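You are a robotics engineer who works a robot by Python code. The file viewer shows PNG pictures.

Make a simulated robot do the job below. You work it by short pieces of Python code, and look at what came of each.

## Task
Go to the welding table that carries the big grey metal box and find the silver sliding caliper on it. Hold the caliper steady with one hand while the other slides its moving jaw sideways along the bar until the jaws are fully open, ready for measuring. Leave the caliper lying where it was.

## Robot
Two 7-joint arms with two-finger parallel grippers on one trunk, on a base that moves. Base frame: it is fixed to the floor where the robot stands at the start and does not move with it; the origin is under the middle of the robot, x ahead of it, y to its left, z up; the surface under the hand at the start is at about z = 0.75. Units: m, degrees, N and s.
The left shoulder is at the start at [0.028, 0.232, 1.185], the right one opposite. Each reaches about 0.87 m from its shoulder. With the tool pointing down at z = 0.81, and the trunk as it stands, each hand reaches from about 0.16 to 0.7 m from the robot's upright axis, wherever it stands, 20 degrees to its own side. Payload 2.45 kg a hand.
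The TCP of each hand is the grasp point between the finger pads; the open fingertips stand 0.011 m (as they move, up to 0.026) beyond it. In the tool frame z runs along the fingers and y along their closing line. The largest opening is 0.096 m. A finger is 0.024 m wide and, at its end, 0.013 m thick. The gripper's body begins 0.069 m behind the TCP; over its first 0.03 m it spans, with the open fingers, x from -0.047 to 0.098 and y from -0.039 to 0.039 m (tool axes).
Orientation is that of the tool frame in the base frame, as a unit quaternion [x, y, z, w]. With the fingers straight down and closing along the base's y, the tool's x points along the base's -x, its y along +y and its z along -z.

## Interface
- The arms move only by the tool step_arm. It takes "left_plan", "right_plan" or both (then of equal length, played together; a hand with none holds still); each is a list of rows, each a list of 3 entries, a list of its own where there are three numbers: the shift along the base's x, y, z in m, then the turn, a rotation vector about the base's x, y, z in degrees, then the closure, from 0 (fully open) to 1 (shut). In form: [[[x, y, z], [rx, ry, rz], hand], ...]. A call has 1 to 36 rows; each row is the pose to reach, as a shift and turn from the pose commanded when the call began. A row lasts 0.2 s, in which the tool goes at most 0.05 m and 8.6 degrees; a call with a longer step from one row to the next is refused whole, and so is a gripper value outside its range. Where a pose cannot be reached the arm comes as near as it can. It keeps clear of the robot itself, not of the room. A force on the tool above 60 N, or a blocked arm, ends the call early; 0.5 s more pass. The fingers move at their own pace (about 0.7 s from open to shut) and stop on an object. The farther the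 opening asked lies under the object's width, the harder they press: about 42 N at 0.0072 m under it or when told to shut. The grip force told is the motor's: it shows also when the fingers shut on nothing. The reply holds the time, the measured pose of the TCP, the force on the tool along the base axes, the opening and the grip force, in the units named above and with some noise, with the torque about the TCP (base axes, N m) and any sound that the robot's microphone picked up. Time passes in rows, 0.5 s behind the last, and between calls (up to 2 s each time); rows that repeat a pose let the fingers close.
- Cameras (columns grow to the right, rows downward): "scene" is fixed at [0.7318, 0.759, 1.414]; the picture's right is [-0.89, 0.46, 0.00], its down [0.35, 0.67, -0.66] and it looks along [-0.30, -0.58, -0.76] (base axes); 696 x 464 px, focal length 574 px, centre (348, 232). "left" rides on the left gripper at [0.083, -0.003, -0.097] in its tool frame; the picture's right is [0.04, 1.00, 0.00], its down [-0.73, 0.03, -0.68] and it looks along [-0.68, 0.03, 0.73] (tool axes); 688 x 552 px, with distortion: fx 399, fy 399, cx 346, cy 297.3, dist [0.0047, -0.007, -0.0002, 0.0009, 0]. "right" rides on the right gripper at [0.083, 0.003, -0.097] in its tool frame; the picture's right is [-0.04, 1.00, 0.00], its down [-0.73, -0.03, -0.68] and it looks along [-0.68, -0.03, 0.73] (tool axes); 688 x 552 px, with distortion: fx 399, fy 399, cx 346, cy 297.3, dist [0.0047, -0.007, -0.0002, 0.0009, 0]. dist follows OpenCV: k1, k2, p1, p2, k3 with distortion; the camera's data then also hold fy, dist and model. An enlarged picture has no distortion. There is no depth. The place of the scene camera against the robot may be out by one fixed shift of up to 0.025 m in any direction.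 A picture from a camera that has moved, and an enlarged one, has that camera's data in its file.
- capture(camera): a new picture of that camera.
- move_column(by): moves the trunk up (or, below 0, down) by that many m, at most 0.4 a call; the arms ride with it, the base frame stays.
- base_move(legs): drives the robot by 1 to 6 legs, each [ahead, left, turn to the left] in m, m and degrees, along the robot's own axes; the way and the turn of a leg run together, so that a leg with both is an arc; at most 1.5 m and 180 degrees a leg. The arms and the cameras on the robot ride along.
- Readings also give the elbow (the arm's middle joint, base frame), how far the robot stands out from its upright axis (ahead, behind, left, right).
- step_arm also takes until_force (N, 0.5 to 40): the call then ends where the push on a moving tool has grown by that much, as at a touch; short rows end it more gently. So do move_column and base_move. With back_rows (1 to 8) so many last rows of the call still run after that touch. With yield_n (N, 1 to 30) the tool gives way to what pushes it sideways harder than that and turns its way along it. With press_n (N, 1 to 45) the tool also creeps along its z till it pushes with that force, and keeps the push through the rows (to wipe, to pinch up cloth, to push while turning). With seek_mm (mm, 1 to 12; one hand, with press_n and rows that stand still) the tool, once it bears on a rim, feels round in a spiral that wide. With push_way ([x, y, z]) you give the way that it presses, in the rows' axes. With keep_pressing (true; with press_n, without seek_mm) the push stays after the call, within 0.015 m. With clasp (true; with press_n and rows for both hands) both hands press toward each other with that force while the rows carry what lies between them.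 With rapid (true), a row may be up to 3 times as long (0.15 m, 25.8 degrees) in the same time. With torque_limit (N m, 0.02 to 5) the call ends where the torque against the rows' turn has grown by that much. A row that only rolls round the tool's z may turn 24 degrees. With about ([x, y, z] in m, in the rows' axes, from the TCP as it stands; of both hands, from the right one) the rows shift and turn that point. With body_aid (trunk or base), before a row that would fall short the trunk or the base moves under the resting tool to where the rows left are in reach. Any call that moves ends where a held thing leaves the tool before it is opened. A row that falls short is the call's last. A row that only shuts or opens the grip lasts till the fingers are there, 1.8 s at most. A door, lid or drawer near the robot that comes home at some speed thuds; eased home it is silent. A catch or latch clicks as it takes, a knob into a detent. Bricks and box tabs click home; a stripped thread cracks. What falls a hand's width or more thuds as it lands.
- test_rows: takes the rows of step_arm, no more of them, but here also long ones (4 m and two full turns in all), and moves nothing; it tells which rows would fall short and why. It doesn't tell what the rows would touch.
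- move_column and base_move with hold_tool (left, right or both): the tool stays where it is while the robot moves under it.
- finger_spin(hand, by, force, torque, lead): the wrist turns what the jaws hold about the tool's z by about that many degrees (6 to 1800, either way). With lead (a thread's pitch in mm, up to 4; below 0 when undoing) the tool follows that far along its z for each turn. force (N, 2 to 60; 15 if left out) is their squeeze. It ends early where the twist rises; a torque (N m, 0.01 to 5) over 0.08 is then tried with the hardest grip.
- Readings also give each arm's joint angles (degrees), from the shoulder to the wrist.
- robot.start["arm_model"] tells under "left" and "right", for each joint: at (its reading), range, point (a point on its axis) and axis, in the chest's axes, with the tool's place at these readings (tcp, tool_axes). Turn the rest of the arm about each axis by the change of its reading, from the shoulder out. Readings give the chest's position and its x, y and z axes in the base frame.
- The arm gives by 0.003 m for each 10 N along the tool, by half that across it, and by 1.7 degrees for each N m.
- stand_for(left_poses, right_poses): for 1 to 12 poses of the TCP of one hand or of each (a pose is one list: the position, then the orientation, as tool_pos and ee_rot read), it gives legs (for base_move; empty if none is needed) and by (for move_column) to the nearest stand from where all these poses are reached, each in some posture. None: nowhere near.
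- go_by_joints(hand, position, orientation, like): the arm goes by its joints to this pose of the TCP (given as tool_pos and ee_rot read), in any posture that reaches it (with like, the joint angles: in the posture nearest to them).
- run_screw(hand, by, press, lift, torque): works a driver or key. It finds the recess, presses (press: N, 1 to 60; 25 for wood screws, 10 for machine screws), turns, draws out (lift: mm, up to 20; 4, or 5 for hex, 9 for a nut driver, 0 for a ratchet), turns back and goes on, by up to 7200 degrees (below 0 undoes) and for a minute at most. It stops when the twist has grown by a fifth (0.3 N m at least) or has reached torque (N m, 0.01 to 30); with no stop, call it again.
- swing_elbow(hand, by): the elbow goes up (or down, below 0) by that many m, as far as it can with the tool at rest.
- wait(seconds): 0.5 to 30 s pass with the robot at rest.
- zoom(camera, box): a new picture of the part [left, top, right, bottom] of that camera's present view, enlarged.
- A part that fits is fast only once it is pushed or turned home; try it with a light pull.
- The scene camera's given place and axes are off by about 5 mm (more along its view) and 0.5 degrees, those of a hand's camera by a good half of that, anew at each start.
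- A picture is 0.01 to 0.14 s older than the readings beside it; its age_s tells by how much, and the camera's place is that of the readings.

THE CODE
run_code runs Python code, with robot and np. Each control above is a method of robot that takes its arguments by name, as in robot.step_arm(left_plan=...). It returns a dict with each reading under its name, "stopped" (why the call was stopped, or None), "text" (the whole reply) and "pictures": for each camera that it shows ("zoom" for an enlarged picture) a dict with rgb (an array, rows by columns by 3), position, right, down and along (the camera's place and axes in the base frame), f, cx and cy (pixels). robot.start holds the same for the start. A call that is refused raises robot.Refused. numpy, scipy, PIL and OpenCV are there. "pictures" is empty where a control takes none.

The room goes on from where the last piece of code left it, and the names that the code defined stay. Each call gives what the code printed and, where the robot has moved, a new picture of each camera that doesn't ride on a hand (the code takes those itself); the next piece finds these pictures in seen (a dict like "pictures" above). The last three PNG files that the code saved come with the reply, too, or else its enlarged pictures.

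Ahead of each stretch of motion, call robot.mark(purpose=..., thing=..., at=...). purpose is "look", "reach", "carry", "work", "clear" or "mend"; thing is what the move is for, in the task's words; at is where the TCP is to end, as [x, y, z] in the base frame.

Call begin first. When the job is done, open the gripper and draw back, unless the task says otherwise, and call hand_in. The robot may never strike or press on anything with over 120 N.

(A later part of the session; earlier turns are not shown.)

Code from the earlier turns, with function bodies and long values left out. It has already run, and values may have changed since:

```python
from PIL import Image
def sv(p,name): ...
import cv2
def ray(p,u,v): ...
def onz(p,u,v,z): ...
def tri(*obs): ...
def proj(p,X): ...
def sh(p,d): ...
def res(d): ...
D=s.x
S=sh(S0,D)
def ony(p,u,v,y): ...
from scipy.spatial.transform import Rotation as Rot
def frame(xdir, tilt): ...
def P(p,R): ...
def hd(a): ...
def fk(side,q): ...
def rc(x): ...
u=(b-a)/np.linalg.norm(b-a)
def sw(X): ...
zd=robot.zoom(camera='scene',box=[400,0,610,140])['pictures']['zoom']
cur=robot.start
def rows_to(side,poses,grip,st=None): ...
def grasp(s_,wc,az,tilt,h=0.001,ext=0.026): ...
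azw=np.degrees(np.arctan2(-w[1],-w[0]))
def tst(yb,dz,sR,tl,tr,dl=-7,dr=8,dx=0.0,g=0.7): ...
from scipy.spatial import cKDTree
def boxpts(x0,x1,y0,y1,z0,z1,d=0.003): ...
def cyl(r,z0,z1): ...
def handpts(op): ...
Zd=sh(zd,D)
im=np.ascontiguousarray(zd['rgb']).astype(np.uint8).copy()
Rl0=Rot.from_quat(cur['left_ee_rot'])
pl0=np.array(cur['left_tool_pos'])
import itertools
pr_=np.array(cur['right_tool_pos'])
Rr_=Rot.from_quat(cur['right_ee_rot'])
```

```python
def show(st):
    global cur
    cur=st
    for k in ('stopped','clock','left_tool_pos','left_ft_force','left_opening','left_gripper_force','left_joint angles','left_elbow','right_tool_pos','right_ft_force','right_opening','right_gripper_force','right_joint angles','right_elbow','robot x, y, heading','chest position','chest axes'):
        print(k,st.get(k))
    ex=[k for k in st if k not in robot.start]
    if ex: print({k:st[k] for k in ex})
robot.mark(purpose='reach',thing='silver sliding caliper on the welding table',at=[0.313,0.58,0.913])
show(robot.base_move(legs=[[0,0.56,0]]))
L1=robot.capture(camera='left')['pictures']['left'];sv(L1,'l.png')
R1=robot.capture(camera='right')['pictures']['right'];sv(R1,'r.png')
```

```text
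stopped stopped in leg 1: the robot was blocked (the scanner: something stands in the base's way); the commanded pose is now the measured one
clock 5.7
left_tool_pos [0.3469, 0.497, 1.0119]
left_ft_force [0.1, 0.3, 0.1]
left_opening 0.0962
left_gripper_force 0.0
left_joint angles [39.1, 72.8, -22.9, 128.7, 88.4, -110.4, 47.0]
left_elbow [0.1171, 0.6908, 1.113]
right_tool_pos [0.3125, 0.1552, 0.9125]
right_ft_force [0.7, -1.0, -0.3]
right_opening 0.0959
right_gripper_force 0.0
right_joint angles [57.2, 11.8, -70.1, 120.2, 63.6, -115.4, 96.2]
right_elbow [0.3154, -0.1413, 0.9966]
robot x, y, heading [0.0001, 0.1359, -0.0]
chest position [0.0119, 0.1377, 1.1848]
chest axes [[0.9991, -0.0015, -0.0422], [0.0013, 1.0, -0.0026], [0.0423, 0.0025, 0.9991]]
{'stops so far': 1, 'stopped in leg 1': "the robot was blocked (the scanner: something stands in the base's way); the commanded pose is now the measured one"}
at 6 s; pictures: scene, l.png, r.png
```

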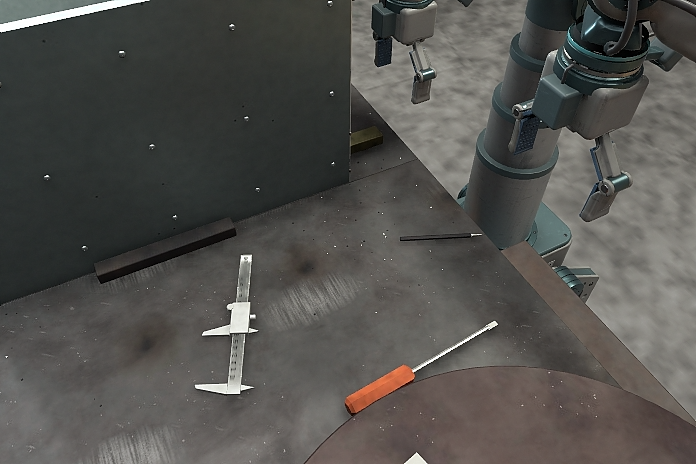

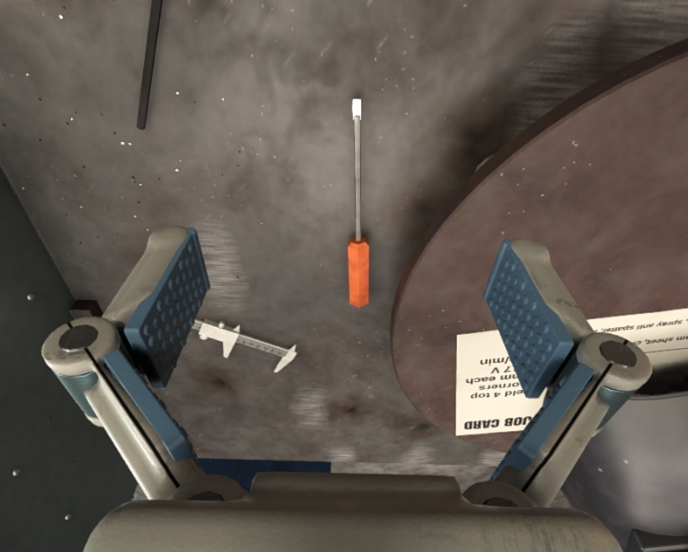

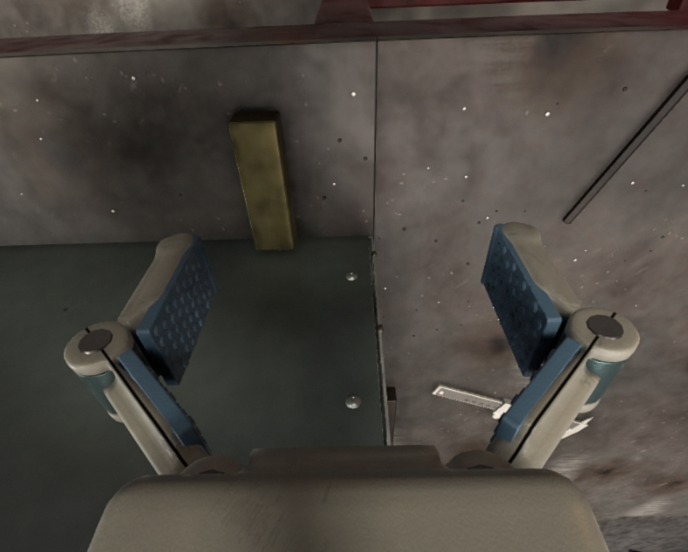

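```python
print(cur['stands out'])
for tl,tr in ((35,12),(37,25),(38,35)):
    pl,RL=grasp(-0.0055,0.015,azw-7,tl);pr,RR=grasp(0.076,0.019,azw+8,tr)
    print(tl,tr,robot.stand_for(left_poses=[P(pl,RL)],right_poses=[P(pr,RR),P(pr+0.08*u,RR)])['text'].replace('\n',' '))
Rq=frame(hd(180),25)
for x in (0.62,0.68,0.72,0.76,0.8):
    print(x,robot.stand_for(left_poses=[P([x,0.8,0.78],Rq)],right_poses=[P([x,0.4,0.78],Rq)])['text'].replace('\n',' '))
for x in (0.75,0.76,0.77,0.79,0.80,0.81,0.83,0.84,0.85,0.87,0.88):
    t=robot.test_rows(left_plan=rows_to('left',[(np.array([x,0.37,0.78]),Rq)],0.0))
    print(x,t['text'][50:190])
za=robot.zoom(camera='scene',box=[440,170,640,320])['pictures']['zoom']; sv(za,'za.png')
zc=robot.zoom(camera='right',box=[440,0,688,120])['pictures']['zoom']; sv(zc,'zc.png')
```

```text
[0.4, 0.276, 0.638, 0.345]
35 12 legs: [[-0.075, 0.375, 0.0]] by: -0.3
37 25 legs: [[-0.075, 0.225, 0.0]] by: -0.3
38 35 legs: [[-0.075, 0.225, 0.0]] by: -0.3
0.62 legs: [[-0.075, 0.375, 0.0]] by: -0.3
0.68 legs: [[-0.075, 0.375, 0.0]] by: -0.3
0.72 legs: [[-0.075, 0.375, 0.0]] by: -0.3
0.76 legs: None by: None
0.8 legs: None by: None
0.75 is stretched; short by 0.008 m and 0.0 degrees; the last pose is in reach with the trunk moved by -0.15 m; with body_aid the robot looks for
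0.76 is stretched; short by 0.019 m and 1.0 degrees; the last pose is in reach with the trunk moved by -0.15 m; with body_aid the robot looks for
0.77 is stretched; short by 0.031 m and 2.0 degrees; the last pose is in reach with the trunk moved by -0.2 m; with body_aid the robot looks for 
0.79 is stretched; short by 0.054 m and 2.0 degrees; the last pose is in reach with the trunk moved by -0.25 m; with body_aid the robot looks for
0.8 is stretched; short by 0.066 m and 3.0 degrees; the last pose is in reach with the trunk moved by -0.15 m; with body_aid the robot looks for
0.81 is stretched; short by 0.077 m and 3.0 degrees; the last pose is in reach with the trunk moved by -0.3 m; with body_aid the robot looks for 
0.83 is stretched; short by 0.1 m and 4.0 degrees; the last pose is in reach with the trunk moved by -0.25 m; with body_aid the robot looks for a
0.84 is stretched; short by 0.111 m and 5.0 degrees; the last pose is in reach with the trunk moved by -0.25 m; with body_aid the robot looks for
0.85 is stretched; short by 0.122 m and 5.0 degrees; the last pose is in reach with the trunk moved by -0.3 m; with body_aid the robot looks for 
0.87 is stretched; short by 0.145 m and 6.0 degrees; the last pose is in reach with the trunk moved by -0.35 m; with body_aid the robot looks for
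0.88 is stretched; short by 0.156 m and 6.0 degrees; no clear posture reaches the last pose from here; it does with the base 0.1 m ahead and 0.0
at 6 s; pictures: scene, za.png, zc.png
```

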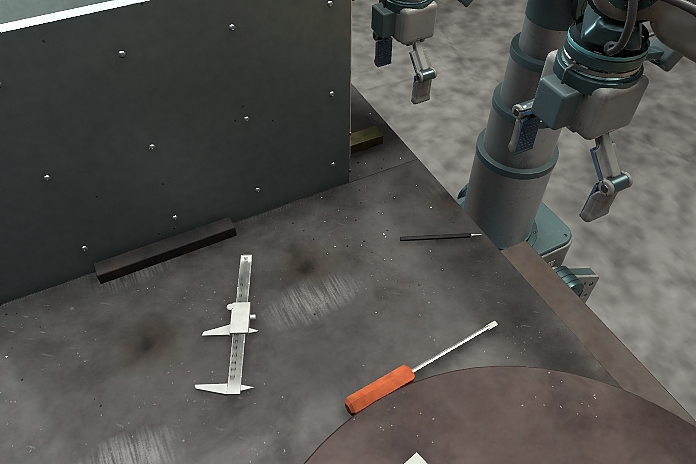

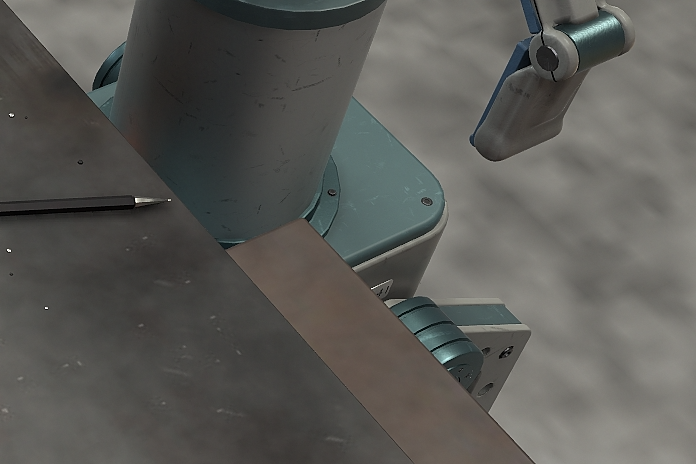

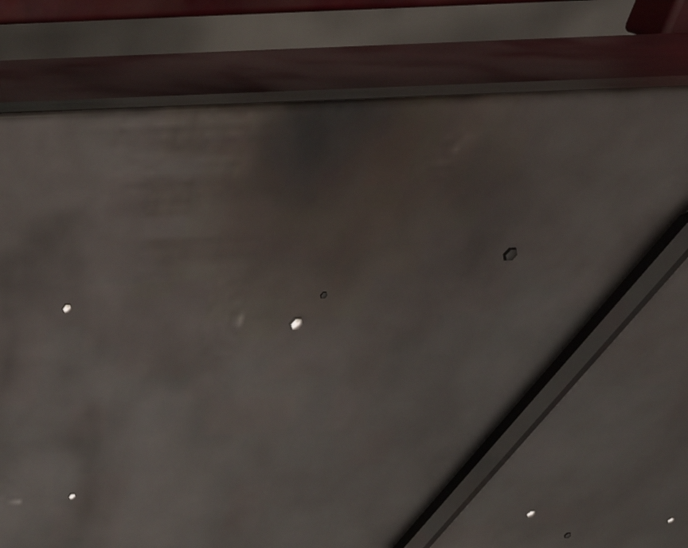

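```python
robot.mark(purpose='reach',thing='silver sliding caliper on the welding table',at=[0.253,0.52,0.913])
show(robot.base_move(legs=[[-0.06,0,0],[0,0.37,0]]))
L2=robot.capture(camera='left')['pictures']['left'];sv(L2,'l.png')
R2=robot.capture(camera='right')['pictures']['right'];sv(R2,'r.png')
```

```text
stopped stopped in leg 2: the robot was blocked (the scanner: something stands in the base's way); the commanded pose is now the measured one
clock 8.8
left_tool_pos [0.2877, 0.4996, 1.0114]
left_ft_force [0.1, -0.5, 0.0]
left_opening 0.0962
left_gripper_force 0.0
left_joint angles [39.1, 72.8, -22.8, 128.7, 88.4, -110.3, 47.0]
left_elbow [0.0589, 0.6915, 1.1116]
right_tool_pos [0.253, 0.1553, 0.913]
right_ft_force [0.3, 0.8, -0.6]
right_opening 0.0959
right_gripper_force 0.1
right_joint angles [57.2, 11.8, -70.1, 120.2, 63.6, -115.4, 96.2]
right_elbow [0.2545, -0.1407, 0.9991]
robot x, y, heading [-0.0612, 0.1357, 0.0]
chest position [-0.0481, 0.1394, 1.1848]
chest axes [[0.9991, -0.0015, -0.0423], [0.0014, 1.0, -0.0025], [0.0423, 0.0024, 0.9991]]
{'stops so far': 2, 'stopped in leg 2': "the robot was blocked (the scanner: something stands in the base's way); the commanded pose is now the measured one"}
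at 9 s; pictures: scene, l.png, r.png
```

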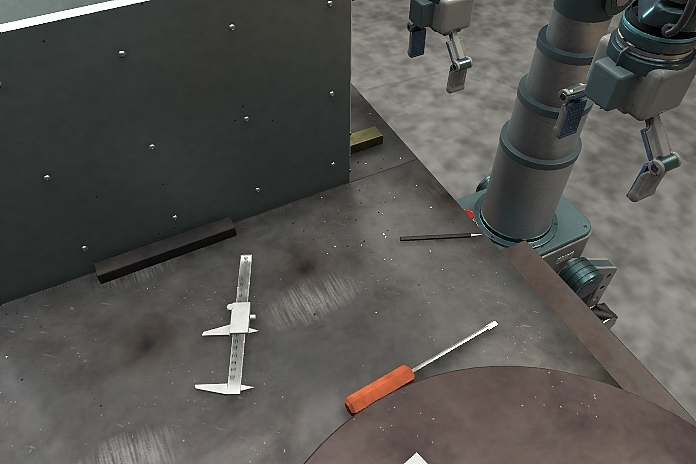

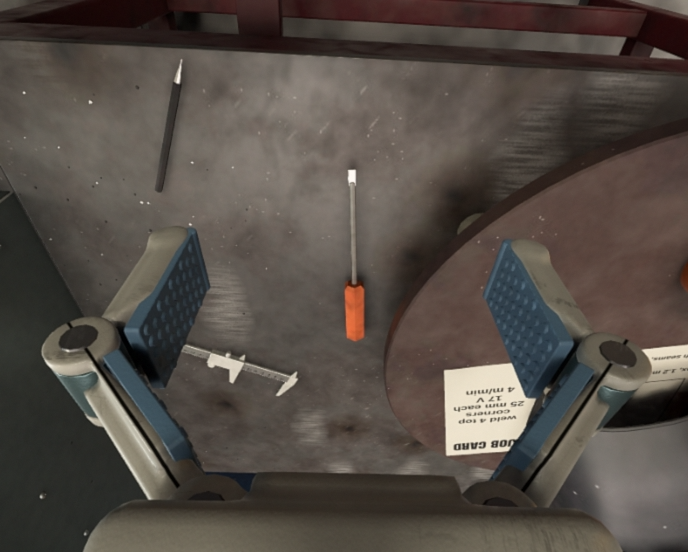

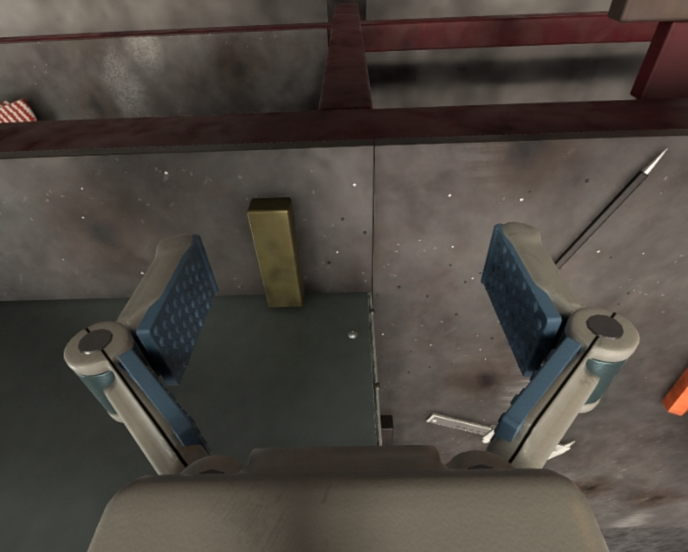

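```python
print(cur['stands out'])
zc=robot.zoom(camera='right',box=[548,0,688,112])['pictures']['zoom']; sv(zc,'zc.png')
za=robot.zoom(camera='scene',box=[450,170,690,330])['pictures']['zoom']; sv(za,'za.png')
zb=robot.zoom(camera='left',box=[140,0,400,120])['pictures']['zoom']; sv(zb,'zb.png')
for z in (0.74,0.72,0.70,0.68,0.66,0.64,0.62):
    print(z,'scene corner',onz(S,527.5,241,z),'R2 inner top',onz(R2,622,20,z),'R2 inner low',onz(R2,609,17,z))
print('bracket',tri((R2,644,100),(L2,240,35)),tri((R2,631,95),(L2,243,30)))
```

```text
[0.4, 0.313, 0.638, 0.345]
0.74 scene corner [0.2246 0.4038 0.74  ] R2 inner top [0.2155 0.3117 0.74  ] R2 inner low [0.2138 0.3038 0.74  ]
0.72 scene corner [0.2096 0.3926 0.72  ] R2 inner top [0.2187 0.323  0.72  ] R2 inner low [0.2169 0.3145 0.72  ]
0.7 scene corner [0.1946 0.3815 0.7   ] R2 inner top [0.2219 0.3343 0.7   ] R2 inner low [0.22   0.3252 0.7   ]
0.68 scene corner [0.1796 0.3703 0.68  ] R2 inner top [0.2251 0.3455 0.68  ] R2 inner low [0.2231 0.3359 0.68  ]
0.66 scene corner [0.1646 0.3592 0.66  ] R2 inner top [0.2284 0.3568 0.66  ] R2 inner low [0.2262 0.3466 0.66  ]
0.64 scene corner [0.1496 0.348  0.64  ] R2 inner top [0.2316 0.3681 0.64  ] R2 inner low [0.2293 0.3573 0.64  ]
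0.62 scene corner [0.1346 0.3368 0.62  ] R2 inner top [0.2348 0.3794 0.62  ] R2 inner low [0.2324 0.368  0.62  ]
bracket (array([0.2833, 0.3974, 0.6609]), [0.0011, 0.0011]) (array([0.2833, 0.3967, 0.643 ]), [0.0023, 0.0023])
at 9 s; pictures: zc.png, za.png, zb.png
```

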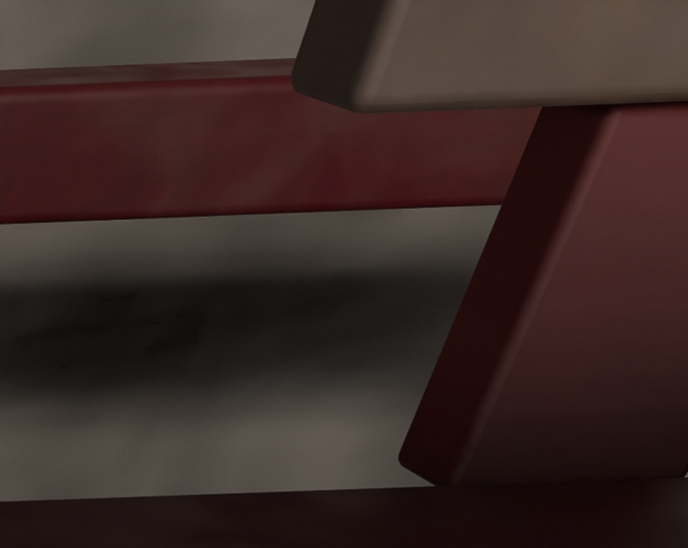

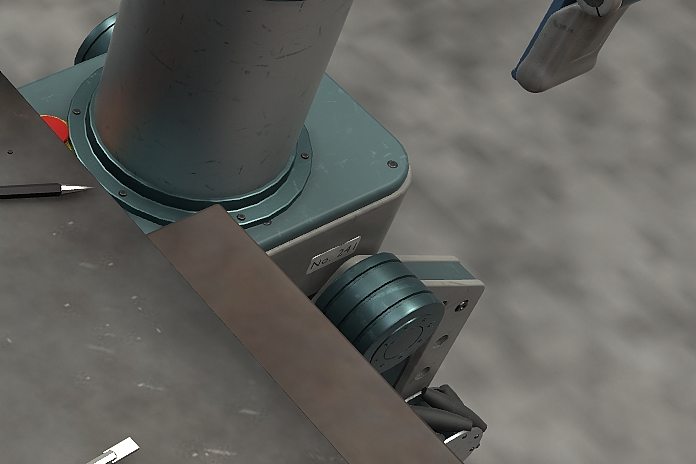

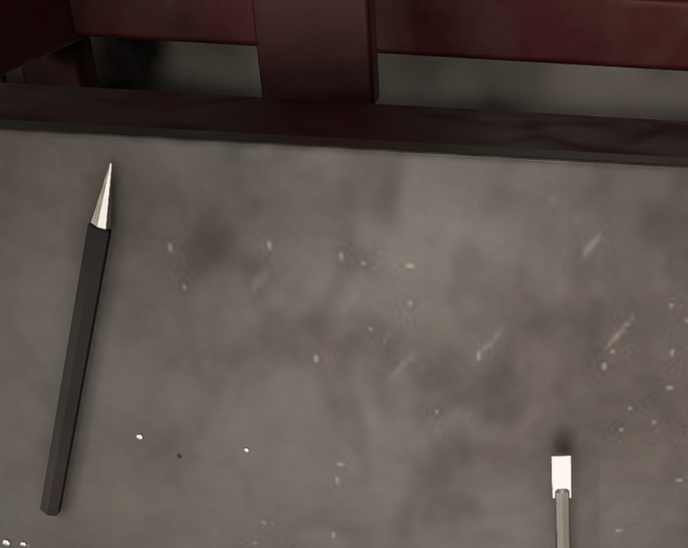

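```python
for tl,tr in ((35,12),(37,25)):
    pl,RL=grasp(-0.0055,0.015,azw-7,tl);pr,RR=grasp(0.076,0.019,azw+8,tr)
    print(tl,tr,robot.stand_for(left_poses=[P(pl,RL)],right_poses=[P(pr,RR),P(pr+0.08*u,RR)])['text'].replace('\n',' '))
for x,y in ((0.62,0.6),(0.70,0.6),(0.74,0.6),(0.72,0.4),(0.74,0.3),(0.74,0.2),(0.78,0.14),(0.82,0.14),(0.80,0.0),(0.84,0.0)):
    print(x,y,robot.stand_for(left_poses=[P([x,y+0.2,0.78],Rq)],right_poses=[P([x,y-0.2,0.78],Rq)])['text'].replace('\n',' '))
Za=sh(za,D)
for z in (0.40,0.37,0.34,0.31): print(z,'ring',onz(Za,190,135,z),'corner',onz(Za,405,165,z))
for z in (0.19,0.17,0.15): print(z,'wheel in',onz(Za,448,387,z),'wheel out',onz(Za,470,430,z))
```

```text
35 12 legs: [[0.0, 0.3, 0.0]] by: -0.3
37 25 legs: [[0.0, 0.225, 0.0]] by: -0.3
0.62 0.6 legs: [[0.0, 0.3, 0.0]] by: -0.3
0.7 0.6 legs: [[0.0, 0.375, 0.0]] by: -0.3
0.74 0.6 legs: [[0.0, 0.375, 0.0]] by: -0.3
0.72 0.4 legs: [[0.075, 0.0, 0.0]] by: -0.3
0.74 0.3 legs: [[0.075, 0.0, 0.0]] by: -0.3
0.74 0.2 legs: [[0.075, 0.0, 0.0]] by: -0.3
0.78 0.14 legs: [[0.075, 0.0, 0.0]] by: -0.3
0.82 0.14 legs: [[0.075, 0.0, 0.0]] by: -0.3
0.8 0.0 legs: [[0.075, -0.075, 0.0]] by: -0.3
0.84 0.0 legs: None by: None
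0.4 ring [-0.0539  0.1407  0.4   ] corner [-0.1871  0.2468  0.4   ]
0.37 ring [-0.0771  0.1218  0.37  ] corner [-0.2143  0.231   0.37  ]
0.34 ring [-0.1004  0.1028  0.34  ] corner [-0.2415  0.2153  0.34  ]
0.31 ring [-0.1236  0.0839  0.31  ] corner [-0.2687  0.1995  0.31  ]
0.19 wheel in [-0.2282  0.3504  0.19  ] wheel out [-0.2132  0.3921  0.19  ]
0.17 wheel in [-0.2439  0.3434  0.17  ] wheel out [-0.2286  0.3858  0.17  ]
0.15 wheel in [-0.2595  0.3364  0.15  ] wheel out [-0.2441  0.3795  0.15  ]
at 9 s; pictures: scene
```

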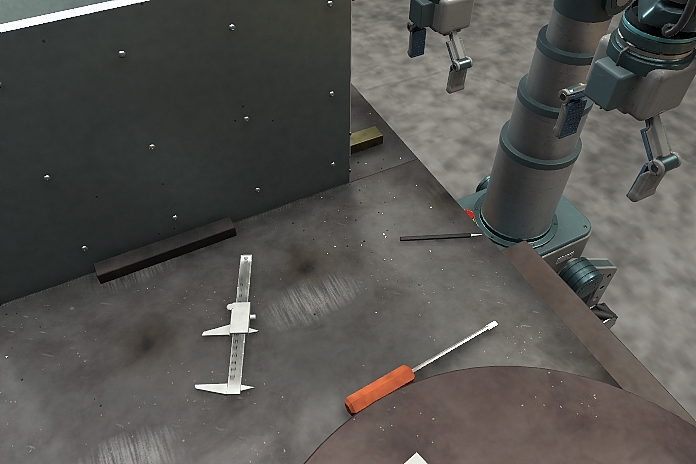

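```python
robot.mark(purpose='look',thing='floor beside the welding table, in the way of the base',at=list(map(float,cur['right_tool_pos'])))
def ease(n): 
    t=np.arange(1,n+1)/n; return 0.5*t+0.5*(3*t**2-2*t**3)
show(robot.step_arm(right_plan=[[[0,0,0],[0,0,float(65*a)],0] for a in ease(10)]))
R3=robot.capture(camera='right')['pictures']['right'];sv(R3,'r.png')
zc=robot.zoom(camera='right',box=[300,0,640,260])['pictures']['zoom']; sv(zc,'zc.png')
```

```text
stopped None
clock 12.0
left_tool_pos [0.2877, 0.4996, 1.0114]
left_ft_force [0.1, 0.1, -0.6]
left_opening 0.0962
left_gripper_force 0.0
left_joint angles [39.1, 72.9, -22.8, 128.7, 88.5, -110.3, 47.0]
left_elbow [0.0589, 0.6915, 1.1116]
right_tool_pos [0.2526, 0.1562, 0.9147]
right_ft_force [-1.0, -0.2, 0.6]
right_opening 0.0959
right_gripper_force 0.0
right_joint angles [75.3, 15.6, -86.1, 120.5, 75.4, -97.7, 38.7]
right_elbow [0.2926, -0.1594, 1.0894]
robot x, y, heading [-0.0612, 0.1357, 0.0]
chest position [-0.048, 0.1393, 1.1848]
chest axes [[0.9991, -0.0015, -0.0424], [0.0014, 1.0, -0.0024], [0.0424, 0.0024, 0.9991]]
{"right joints allow a turn about the tool's z of": [140.0, -210.0], 'stops so far': 2}
at 12 s; pictures: scene, r.png, zc.png
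```

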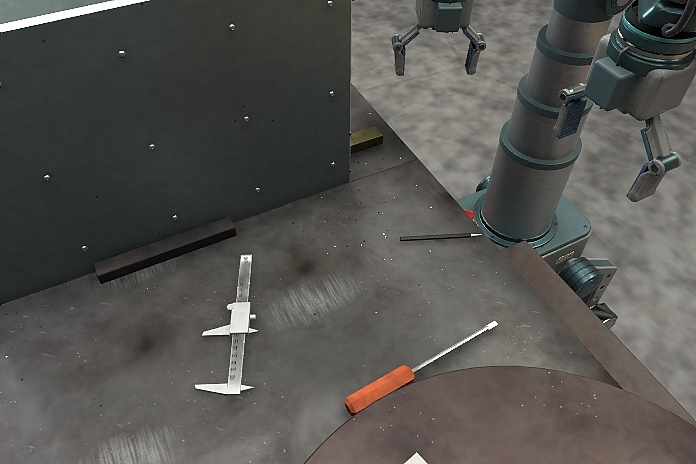

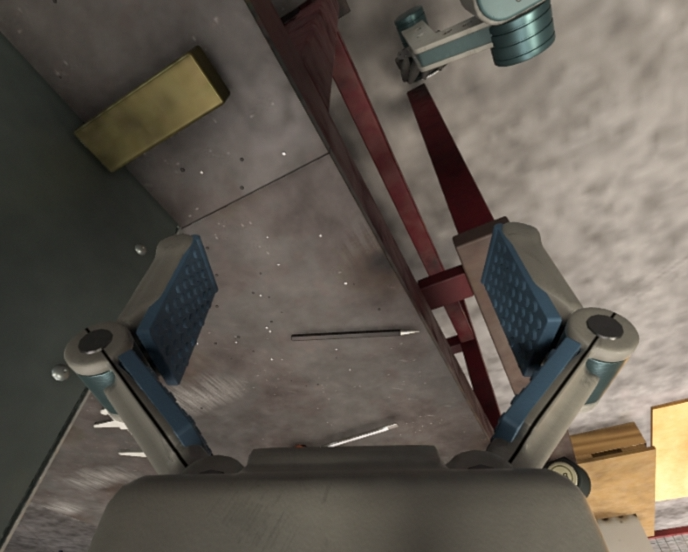

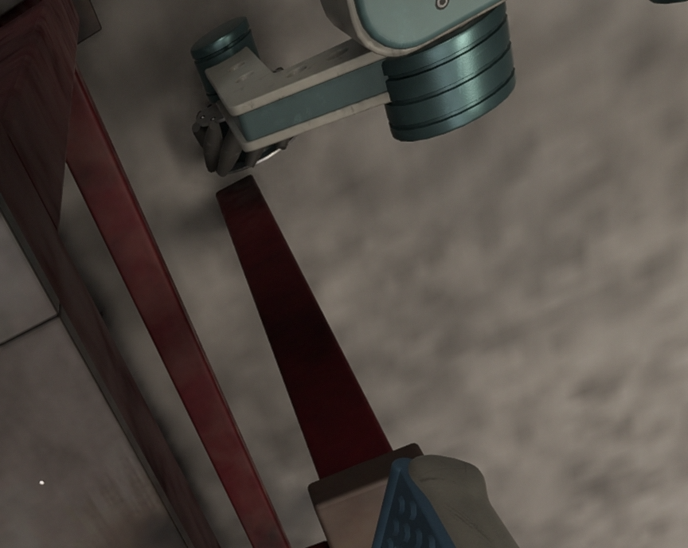

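```python
B=np.array([-0.0612,0.1357,0])
print('leg foot',onz(zc,216,193,0),onz(zc,252,175,0))
y0=onz(zc,252,175,0)[1]
print('leg up',ony(zc,318,479,y0),ony(zc,391,451,y0))
print('ledge',onz(zc,313,503,.658),onz(zc,422,455,.658))
for z in (0.04,0.08,0.12): print(z,'wheel front',onz(zc,192,135,z)-B,onz(zc,208,170,z)-B,'out',onz(zc,222,176,z)-B,onz(zc,270,158,z)-B,'motor',onz(zc,191,45,z)-B,onz(zc,243,17,z)-B)
print('body corner',onz(zc,368,50,.39)-B,onz(zc,355,10,.39)-B)
print('bracket2',onz(R3,455,343,.65),onz(R3,460,353,.65),'ledge far',onz(R3,515,395,.658),onz(R3,560,460,.658),'things far',onz(R3,570,435,0.3),onz(R3,652,405,0.3),onz(R3,640,425,0))
zb=robot.zoom(camera='right',box=[400,250,688,480])['pictures']['zoom']; sv(zb,'zb.png')
za=robot.zoom(camera='scene',box=[560,0,696,91])['pictures']['zoom']; sv(za,'za.png')
```

```text
leg foot [0.2192 0.3948 0.    ] [0.1757 0.3962 0.    ]
leg up [0.2212 0.3962 0.5889] [0.1762 0.3962 0.5901]
ledge [0.2269 0.3586 0.658 ] [0.1688 0.3555 0.658 ]
0.04 wheel front [0.2816 0.1817 0.04  ] [0.2793 0.221  0.04  ] out [0.2679 0.2337 0.04  ] [0.2153 0.2412 0.04  ] motor [0.2514 0.1079 0.04  ] [0.1974 0.1105 0.04  ]
0.08 wheel front [0.2813 0.172  0.08  ] [0.2791 0.2098 0.08  ] out [0.2682 0.2219 0.08  ] [0.2178 0.2291 0.08  ] motor [0.2524 0.1013 0.08  ] [0.2006 0.1038 0.08  ]
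0.12 wheel front [0.281  0.1624 0.12  ] [0.2789 0.1985 0.12  ] out [0.2685 0.2101 0.12  ] [0.2202 0.217  0.12  ] motor [0.2533 0.0946 0.12  ] [0.2038 0.0971 0.12  ]
body corner [0.1604 0.1051 0.39  ] [0.1622 0.0807 0.39  ]
bracket2 [0.2759 0.5226 0.65  ] [0.2761 0.5467 0.65  ] ledge far [0.2291 0.6749 0.658 ] [0.1989 0.9373 0.658 ] things far [0.1249 1.6135 0.3   ] [-0.1329  1.5322  0.3   ] [-0.226   2.3123  0.    ]
at 12 s; pictures: zb.png, za.png
```

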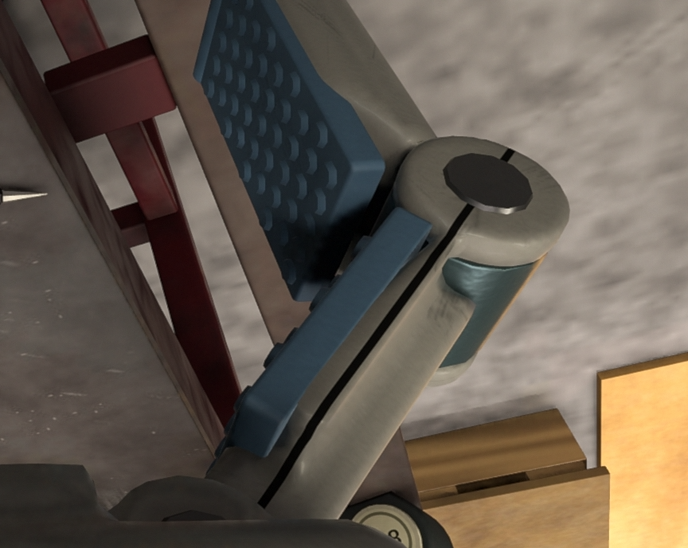

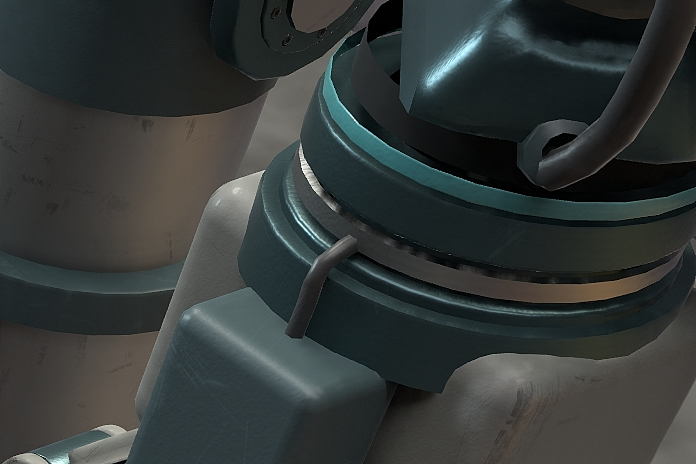

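```python
for x,y in ((0.72,0.7),(0.72,0.78),(0.72,0.86),(0.72,0.94)):
    print(x,y,robot.stand_for(left_poses=[P([x,y+0.2,0.78],Rq)],right_poses=[P([x,y-0.2,0.78],Rq)])['text'].replace('\n',' '))
print('gap seen to',onz(zb,240,400,.65),'table leg',onz(zb,170,210,.18),onz(L2,645,12,.18),'orange',onz(L2,683,275,.84))
robot.mark(purpose='reach',thing='silver sliding caliper on the welding table',at=[0.163,0.635,0.913])
show(robot.base_move(legs=[[-0.09,0,0],[0,0.48,0]]))
L4=robot.capture(camera='left')['pictures']['left'];sv(L4,'l.png')
R4=robot.capture(camera='right')['pictures']['right'];sv(R4,'r.png')
```

```text
0.72 0.7 legs: [[0.0, 0.675, 0.0]] by: -0.3
0.72 0.78 legs: [[0.0, 0.675, 0.0]] by: -0.3
0.72 0.86 legs: [[0.0, 0.675, 0.0]] by: -0.3
0.72 0.94 legs: [[0.3, 1.2, 0.0]] by: -0.3
gap seen to [0.266  0.7473 0.65  ] table leg [0.3056 1.0936 0.18  ] [0.2966 1.0695 0.18  ] orange [0.4146 0.7982 0.84  ]
stopped None
clock 15.8
left_tool_pos [0.1997, 0.9735, 1.0127]
left_ft_force [0.5, -0.2, -0.7]
left_opening 0.0962
left_gripper_force 0.1
left_joint angles [39.7, 72.2, -23.1, 128.9, 88.4, -110.9, 47.7]
left_elbow [-0.0239, 1.173, 1.1125]
right_tool_pos [0.1645, 0.6321, 0.9135]
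right_ft_force [-0.1, 0.0, 0.6]
right_opening 0.0959
right_gripper_force 0.0
right_joint angles [75.2, 16.2, -86.0, 121.0, 75.4, -97.5, 38.1]
right_elbow [0.2023, 0.3171, 1.0896]
robot x, y, heading [-0.1472, 0.6159, -0.2]
chest position [-0.1363, 0.6202, 1.1846]
chest axes [[0.9991, -0.0047, -0.0424], [0.0047, 1.0, -0.0013], [0.0424, 0.0011, 0.9991]]
{'stops so far': 2}
at 16 s; pictures: scene, l.png, r.png
```

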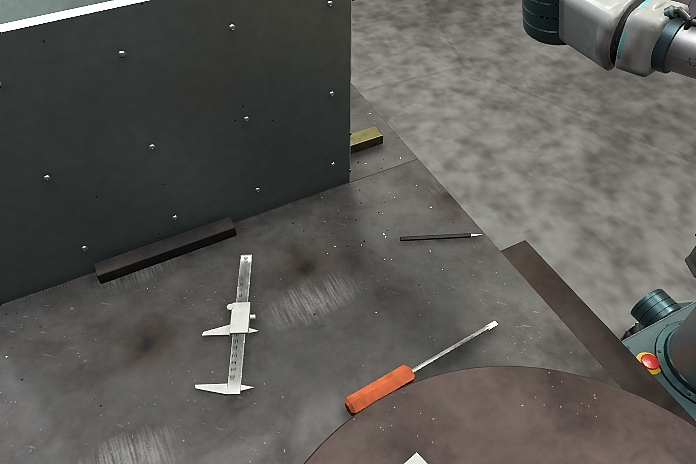

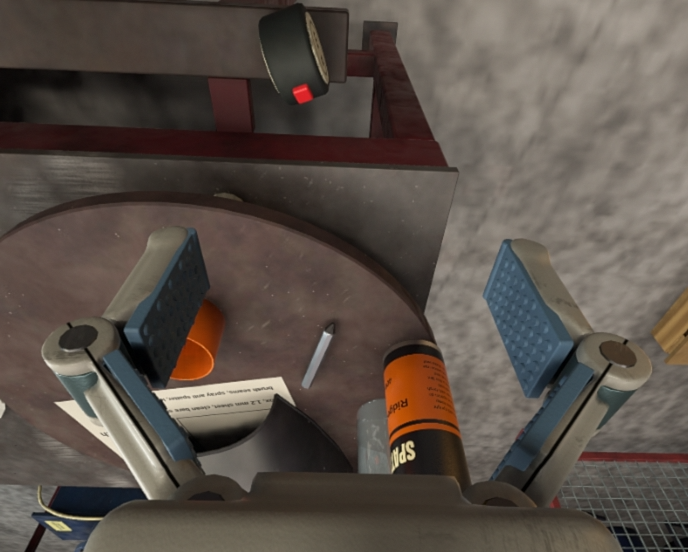

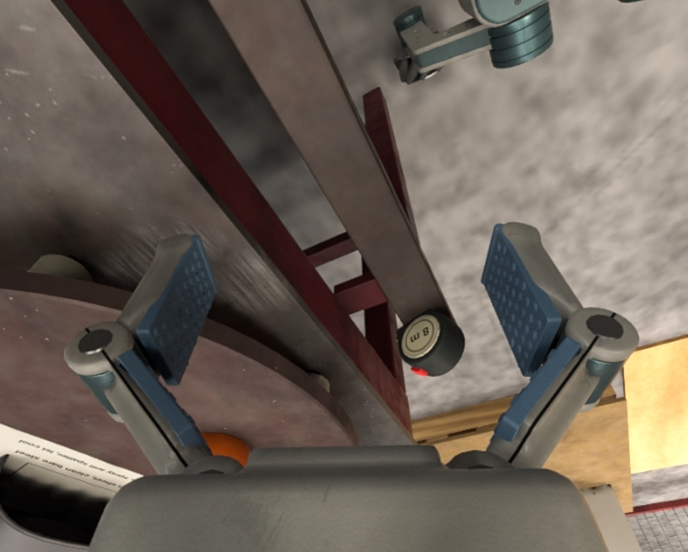

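```python
print('leg2',onz(R4,363,96,0),onz(R4,380,88,0),'can',onz(L4,410,342,.83),'cap',onz(L4,210,302,.83),onz(L4,190,358,.87),'helmet',onz(L4,277,394,.83),onz(L4,277,394,.9))
robot.mark(purpose='reach',thing='silver sliding caliper on the welding table',at=[0.23,0.55,0.913])
show(robot.base_move(legs=[[0.07,0.008,-14]]))
L5=robot.capture(camera='left')['pictures']['left'];sv(L5,'l.png')
R5=robot.capture(camera='right')['pictures']['right'];sv(R5,'r.png')
```

```text
leg2 [0.2229 0.834  0.    ] [0.1804 0.8367 0.    ] can [0.4372 1.0514 0.83  ] cap [0.3853 0.8494 0.83  ] [0.4216 0.8333 0.87  ] helmet [0.5395 0.9014 0.83  ] [0.4341 0.9189 0.9   ]
stopped None
clock 17.6
left_tool_pos [0.3471, 0.88, 1.0125]
left_ft_force [0.1, 1.3, -0.3]
left_opening 0.0962
left_gripper_force 0.0
left_joint angles [39.2, 72.8, -22.8, 128.7, 88.5, -110.4, 47.1]
left_elbow [0.1744, 1.1271, 1.1121]
right_tool_pos [0.2278, 0.558, 0.9133]
right_ft_force [0.4, -0.2, 0.2]
right_opening 0.0959
right_gripper_force 0.0
right_joint angles [75.2, 15.7, -86.1, 120.6, 75.4, -97.6, 38.2]
right_elbow [0.1903, 0.2424, 1.0875]
robot x, y, heading [-0.0762, 0.6149, -14.6]
chest position [-0.0662, 0.6157, 1.1853]
chest axes [[0.9678, -0.2484, -0.042], [0.2485, 0.9686, -0.0023], [0.0413, -0.0082, 0.9991]]
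{'stops so far': 2}
at 18 s; pictures: scene, l.png, r.png
```

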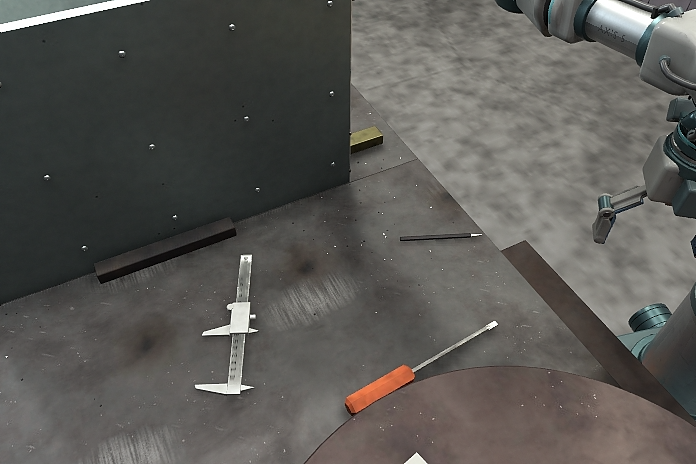

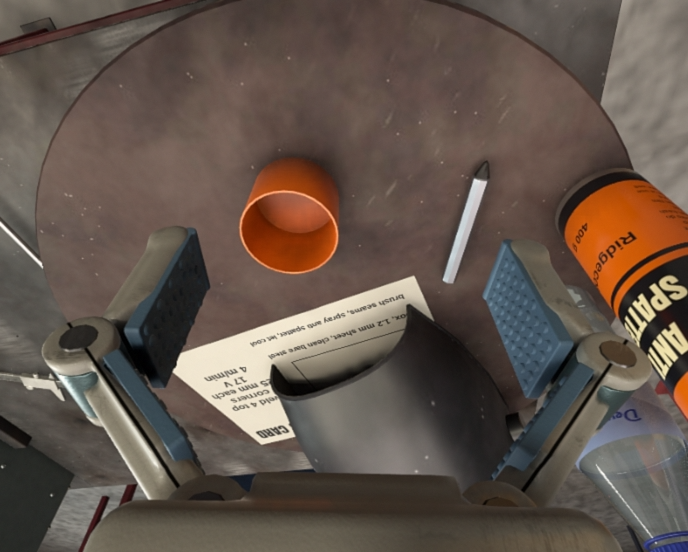

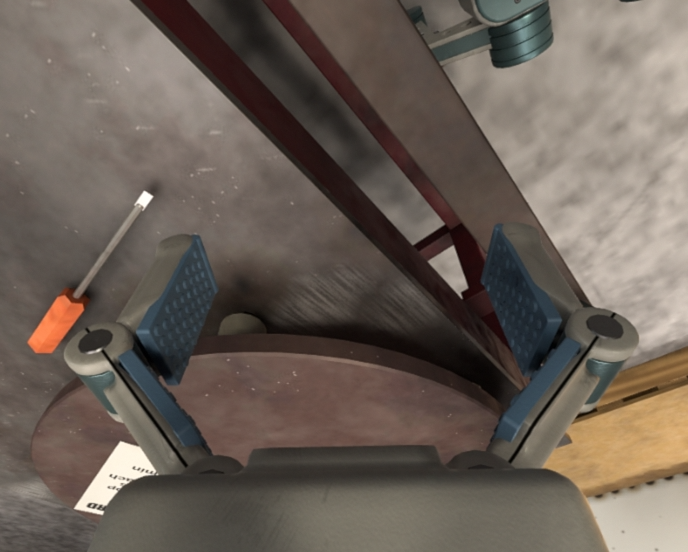

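```python
print('helmet',tri((L4,277,394),(L5,409,307)),onz(L5,272,366,.9),'cap',onz(L5,290,231,.875))
def pose(side,st=None):
    st=st or cur
    return np.array(st[side+'_tool_pos']),Rot.from_quat(st[side+'_ee_rot'])
def path(a,b,n):
    rv=(b[1]*a[1].inv()).as_rotvec()
    return [(a[0]+(b[0]-a[0])*t,Rot.from_rotvec(rv*t)*a[1]) for t in ease(n)]
def mkrows(a,ps,g0,g1):
    gs=np.linspace(g0,g1,len(ps)+1)[1:]
    return [[list(map(float,p-a[0])),list(map(float,np.degrees((R*a[1].inv()).as_rotvec()))),float(g)] for (p,R),g in zip(ps,gs)]
def gap(a,b,oa,ob):
    return cKDTree(a[0]+a[1].apply(handpts(oa))).query(b[0]+b[1].apply(handpts(ob)))[0].min()
GL=grasp(-0.0055,0.015,azw-7,34);GR=grasp(0.076,0.019,azw+8,28)
print(GL[0],GR[0],'gap',gap(GL,GR,.011,.028))
preL=(GL[0]+[-0.062,0.045,0.27],GL[1]);preR=(GR[0]+[-0.07,0.005,0.27],GR[1])
aL,aR=pose('left'),pose('right');n=18
PL,PR=path(aL,preL,n),path(aR,preR,n)
print([round(gap(a,b,o,o),3) for a,b,o in list(zip(PL,PR,np.linspace(.096,.03,n)))[1::2]])
rl,rr=mkrows(aL,PL,0,.7),mkrows(aR,PR,0,.7)
t=robot.test_rows(left_plan=rl,right_plan=rr);print(t['text'])
if t['text'].startswith('every'):
    robot.mark(purpose='reach',thing='silver sliding caliper',at=list(map(float,GL[0])))
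    show(robot.step_arm(left_plan=rl,right_plan=rr))
    L6=robot.capture(camera='left')['pictures']['left'];sv(L6,'l.png')
    R6=robot.capture(camera='right')['pictures']['right'];sv(R6,'r.png')
```

```text
helmet (array([0.5468, 0.9007, 0.8255]), [0.0006, 0.0006]) [0.5191 0.7794 0.9   ] cap [0.4078 0.828  0.875 ]
[0.7122 0.4291 0.7793] [0.6837 0.3516 0.7796] gap 0.0014652237990461351
[np.float64(0.204), np.float64(0.189), np.float64(0.169), np.float64(0.139), np.float64(0.11), np.float64(0.084), np.float64(0.062), np.float64(0.048), np.float64(0.039)]
every row is in reach
stopped None
clock 22.4
left_tool_pos [0.6499, 0.4734, 1.0497]
left_ft_force [-0.3, -0.5, 0.4]
left_opening 0.0289
left_gripper_force 0.2
left_joint angles [83.6, 8.2, -61.4, 53.9, 53.1, -74.4, 22.3]
left_elbow [0.3453, 0.7713, 1.1485]
right_tool_pos [0.6154, 0.3559, 1.053]
right_ft_force [-1.3, 0.4, 0.5]
right_opening 0.0289
right_gripper_force 0.0
right_joint angles [90.0, 7.8, -72.5, 48.9, 58.0, -80.1, 41.7]
right_elbow [0.2183, 0.2821, 1.1828]
robot x, y, heading [-0.0762, 0.6149, -14.6]
chest position [-0.0641, 0.6113, 1.185]
chest axes [[0.9677, -0.2482, -0.0442], [0.2484, 0.9686, -0.0001], [0.0428, -0.0109, 0.999]]
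{"left joints allow a turn about the tool's z of": [200.0, -180.0], "right joints allow a turn about the tool's z of": [140.0, -210.0], 'stops so far': 2}
at 22 s; pictures: scene, l.png, r.png
```

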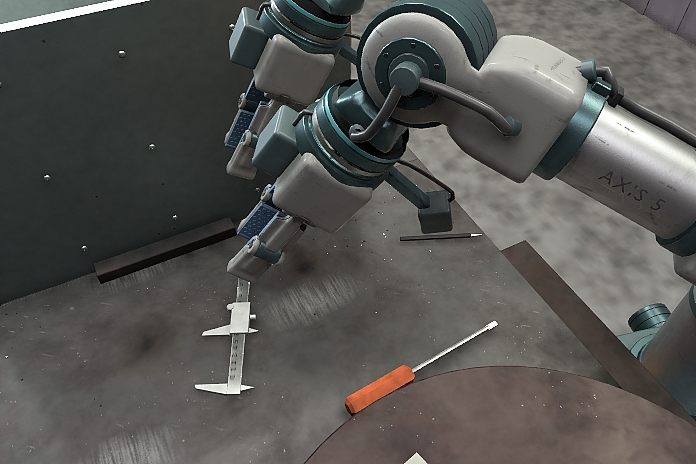

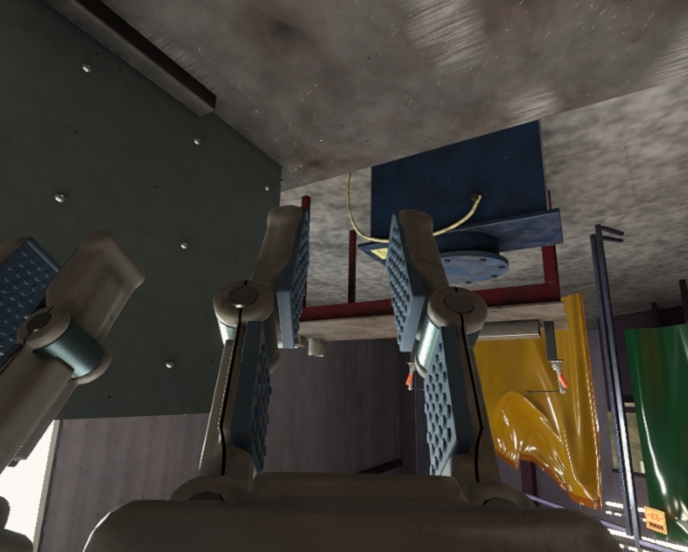

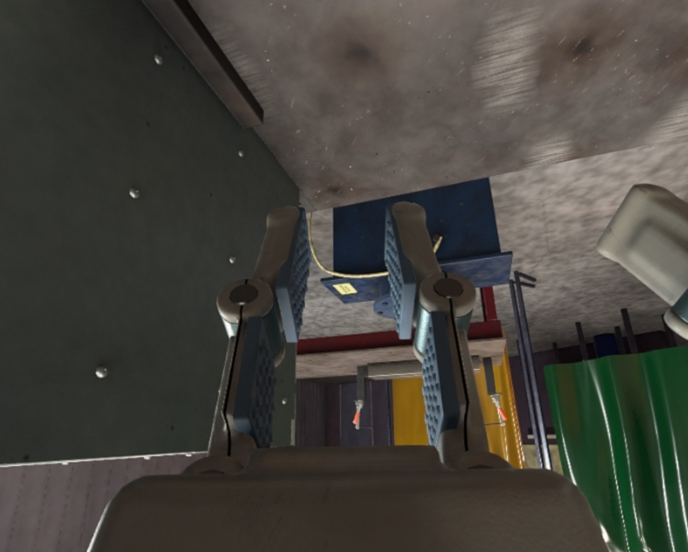

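```python
def chest(st=None):
    st=st or cur
    return np.array(st['chest position']),np.array(st['chest axes']).T
C,A_=chest()
for s_ in('left','right'):
    q=cur[s_+'_joint angles'];p,R,pts=fk(s_,q);W=C+A_@pts[5];E=C+A_@pts[3]
    zt=pose(s_)[1].apply([0,0,1]);f_=W-(C+A_@pts[4]);ax=np.cross(f_,zt);ax/=np.linalg.norm(ax)
    print(s_,'shoulder',C+A_@pts[1],'wrist',W,pose(s_)[0]-0.207*zt,'axis',ax)
    for d in(-0.05,-0.04,0,0.03,0.04,0.05,0.06): print('  ',d,proj(S,W+d*ax).round(0),end='')
    print(' px/m',S['f']/((W-S['position'])@S['along']))
zl=robot.zoom(camera='left',box=[250,190,450,350])['pictures']['zoom']; sv(zl,'zl.png')
zr=robot.zoom(camera='right',box=[250,190,450,350])['pictures']['zoom']; sv(zr,'zr.png')
za=robot.zoom(camera='scene',box=[200,190,335,280])['pictures']['zoom']; sv(za,'za.png')
for s_,zz in(('left',zl),('right',zr)):
    p,R=pose(s_)
    for e in (0.022,0.024,0.026):
        print(s_,e,[proj(zz,p+R.apply([x,y,e])).round(0) for x in(.011,-.011) for y in(-.0145,.0145)])
```

```text
left shoulder [0.0086 0.8295 1.1859] wrist [0.5467 0.532  1.224 ] [0.5517 0.5343 1.2214] axis [0.7574 0.6167 0.2147]
   -0.05 [448.  26.]   -0.04 [444.  30.]   0 [426.  49.]   0.03 [410.  66.]   0.04 [404.  72.]   0.05 [398.  78.]   0.06 [392.  85.] px/m 1728.8837500848324
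right shoulder [-0.1068  0.3792  1.1849] wrist [0.5172 0.3817 1.2354] [0.5222 0.3843 1.2356] axis [-0.3438  0.8853 -0.3131]
   -0.05 [ 303. -114.]   -0.04 [ 312. -106.]   0 [351. -75.]   0.03 [380. -50.]   0.04 [391. -42.]   0.05 [401. -34.]   0.06 [411. -25.] px/m 1367.2748336176921
left 0.022 [array([187.,  81.]), array([474.,  91.]), array([194., 253.]), array([452., 261.])]
left 0.024 [array([189.,  71.]), array([472.,  80.]), array([195., 242.]), array([451., 250.])]
left 0.026 [array([190.,  61.]), array([471.,  70.]), array([196., 231.]), array([450., 239.])]
right 0.022 [array([183.,  89.]), array([476.,  79.]), array([206., 263.]), array([470., 255.])]
right 0.024 [array([185.,  79.]), array([475.,  68.]), array([207., 252.]), array([469., 243.])]
right 0.026 [array([187.,  68.]), array([473.,  58.]), array([208., 241.]), array([467., 232.])]
at 22 s; pictures: zl.png, zr.png, za.png
```

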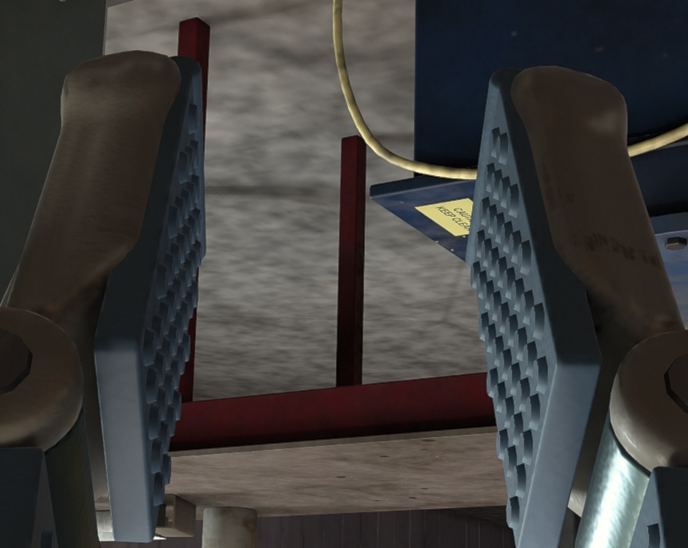

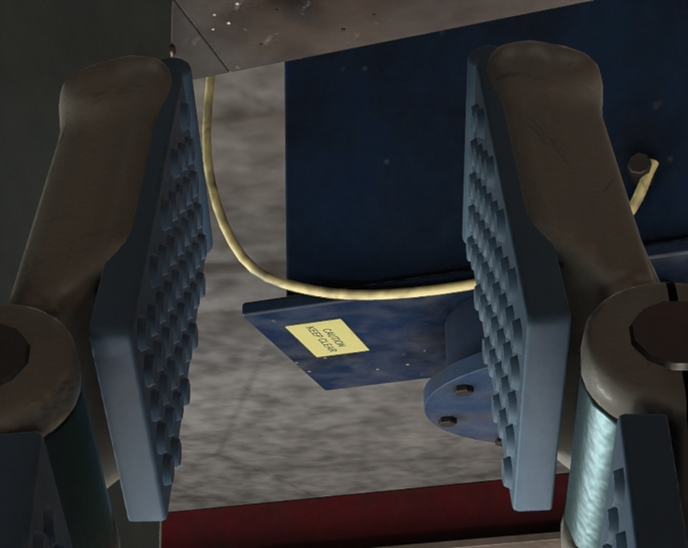

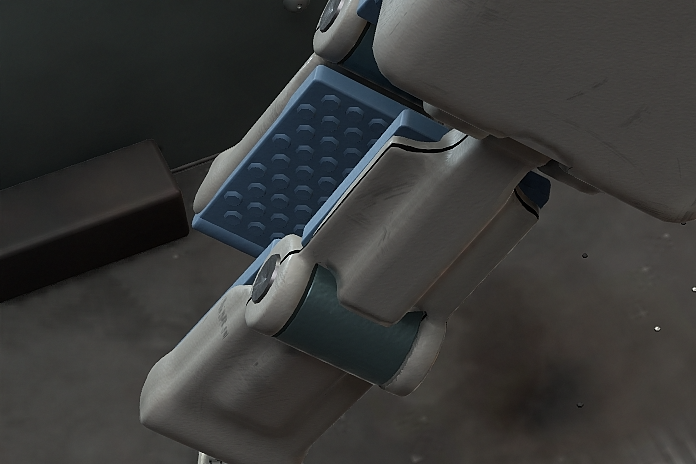

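```python
def arms():
    C,A_=chest()
    for s_ in('left','right'):
        p,R,pts=fk(s_,cur[s_+'_joint angles']);Sh=C+A_@pts[1];W=C+A_@pts[5];E=np.array(cur[s_+'_elbow'])
        d=(W-Sh)/np.linalg.norm(W-Sh);o=(E-Sh)-((E-Sh)@d)*d
        fa=E+np.linspace(0,1,40)[:,None]*(W-E)
        db=np.hypot(np.maximum(0.405-fa[:,0],0),np.maximum(fa[:,1]-0.175,0)).min()
        print(s_,'sh',Sh,'wr',W,'len',round(np.linalg.norm(W-Sh),3),'elbow off',o,'forearm axis to box',round(db,3))
show(robot.move_column(by=-0.14));arms()
```

```text
stopped None
clock 24.9
left_tool_pos [0.6485, 0.475, 0.9121]
left_ft_force [0.1, 0.3, 0.0]
left_opening 0.0289
left_gripper_force 0.2
left_joint angles [79.7, 4.1, -38.7, 64.9, 33.2, -88.0, 17.4]
left_elbow [0.3556, 0.7498, 0.9498]
right_tool_pos [0.6131, 0.3561, 0.9139]
right_ft_force [0.6, 0.1, -0.1]
right_opening 0.0289
right_gripper_force 0.0
right_joint angles [83.5, 4.7, -43.0, 61.4, 31.0, -95.5, 36.1]
right_elbow [0.2422, 0.2879, 0.9671]
robot x, y, heading [-0.0761, 0.6148, -14.6]
chest position [-0.0391, 0.6058, 1.0459]
chest axes [[0.9537, -0.2446, -0.1752], [0.2484, 0.9687, 0.0], [0.1697, -0.0435, 0.9845]]
{'stops so far': 2}
left sh [0.0336 0.824  1.0447] wr [0.5451 0.5337 1.0886] len 0.59 elbow off [ 0.0543  0.0778 -0.1179] forearm axis to box 0.359
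right sh [-0.082   0.3738  1.0436] wr [0.5141 0.3828 1.0987] len 0.599 elbow off [ 0.0111 -0.0906 -0.1055] forearm axis to box 0.16
at 25 s; pictures: scene
```

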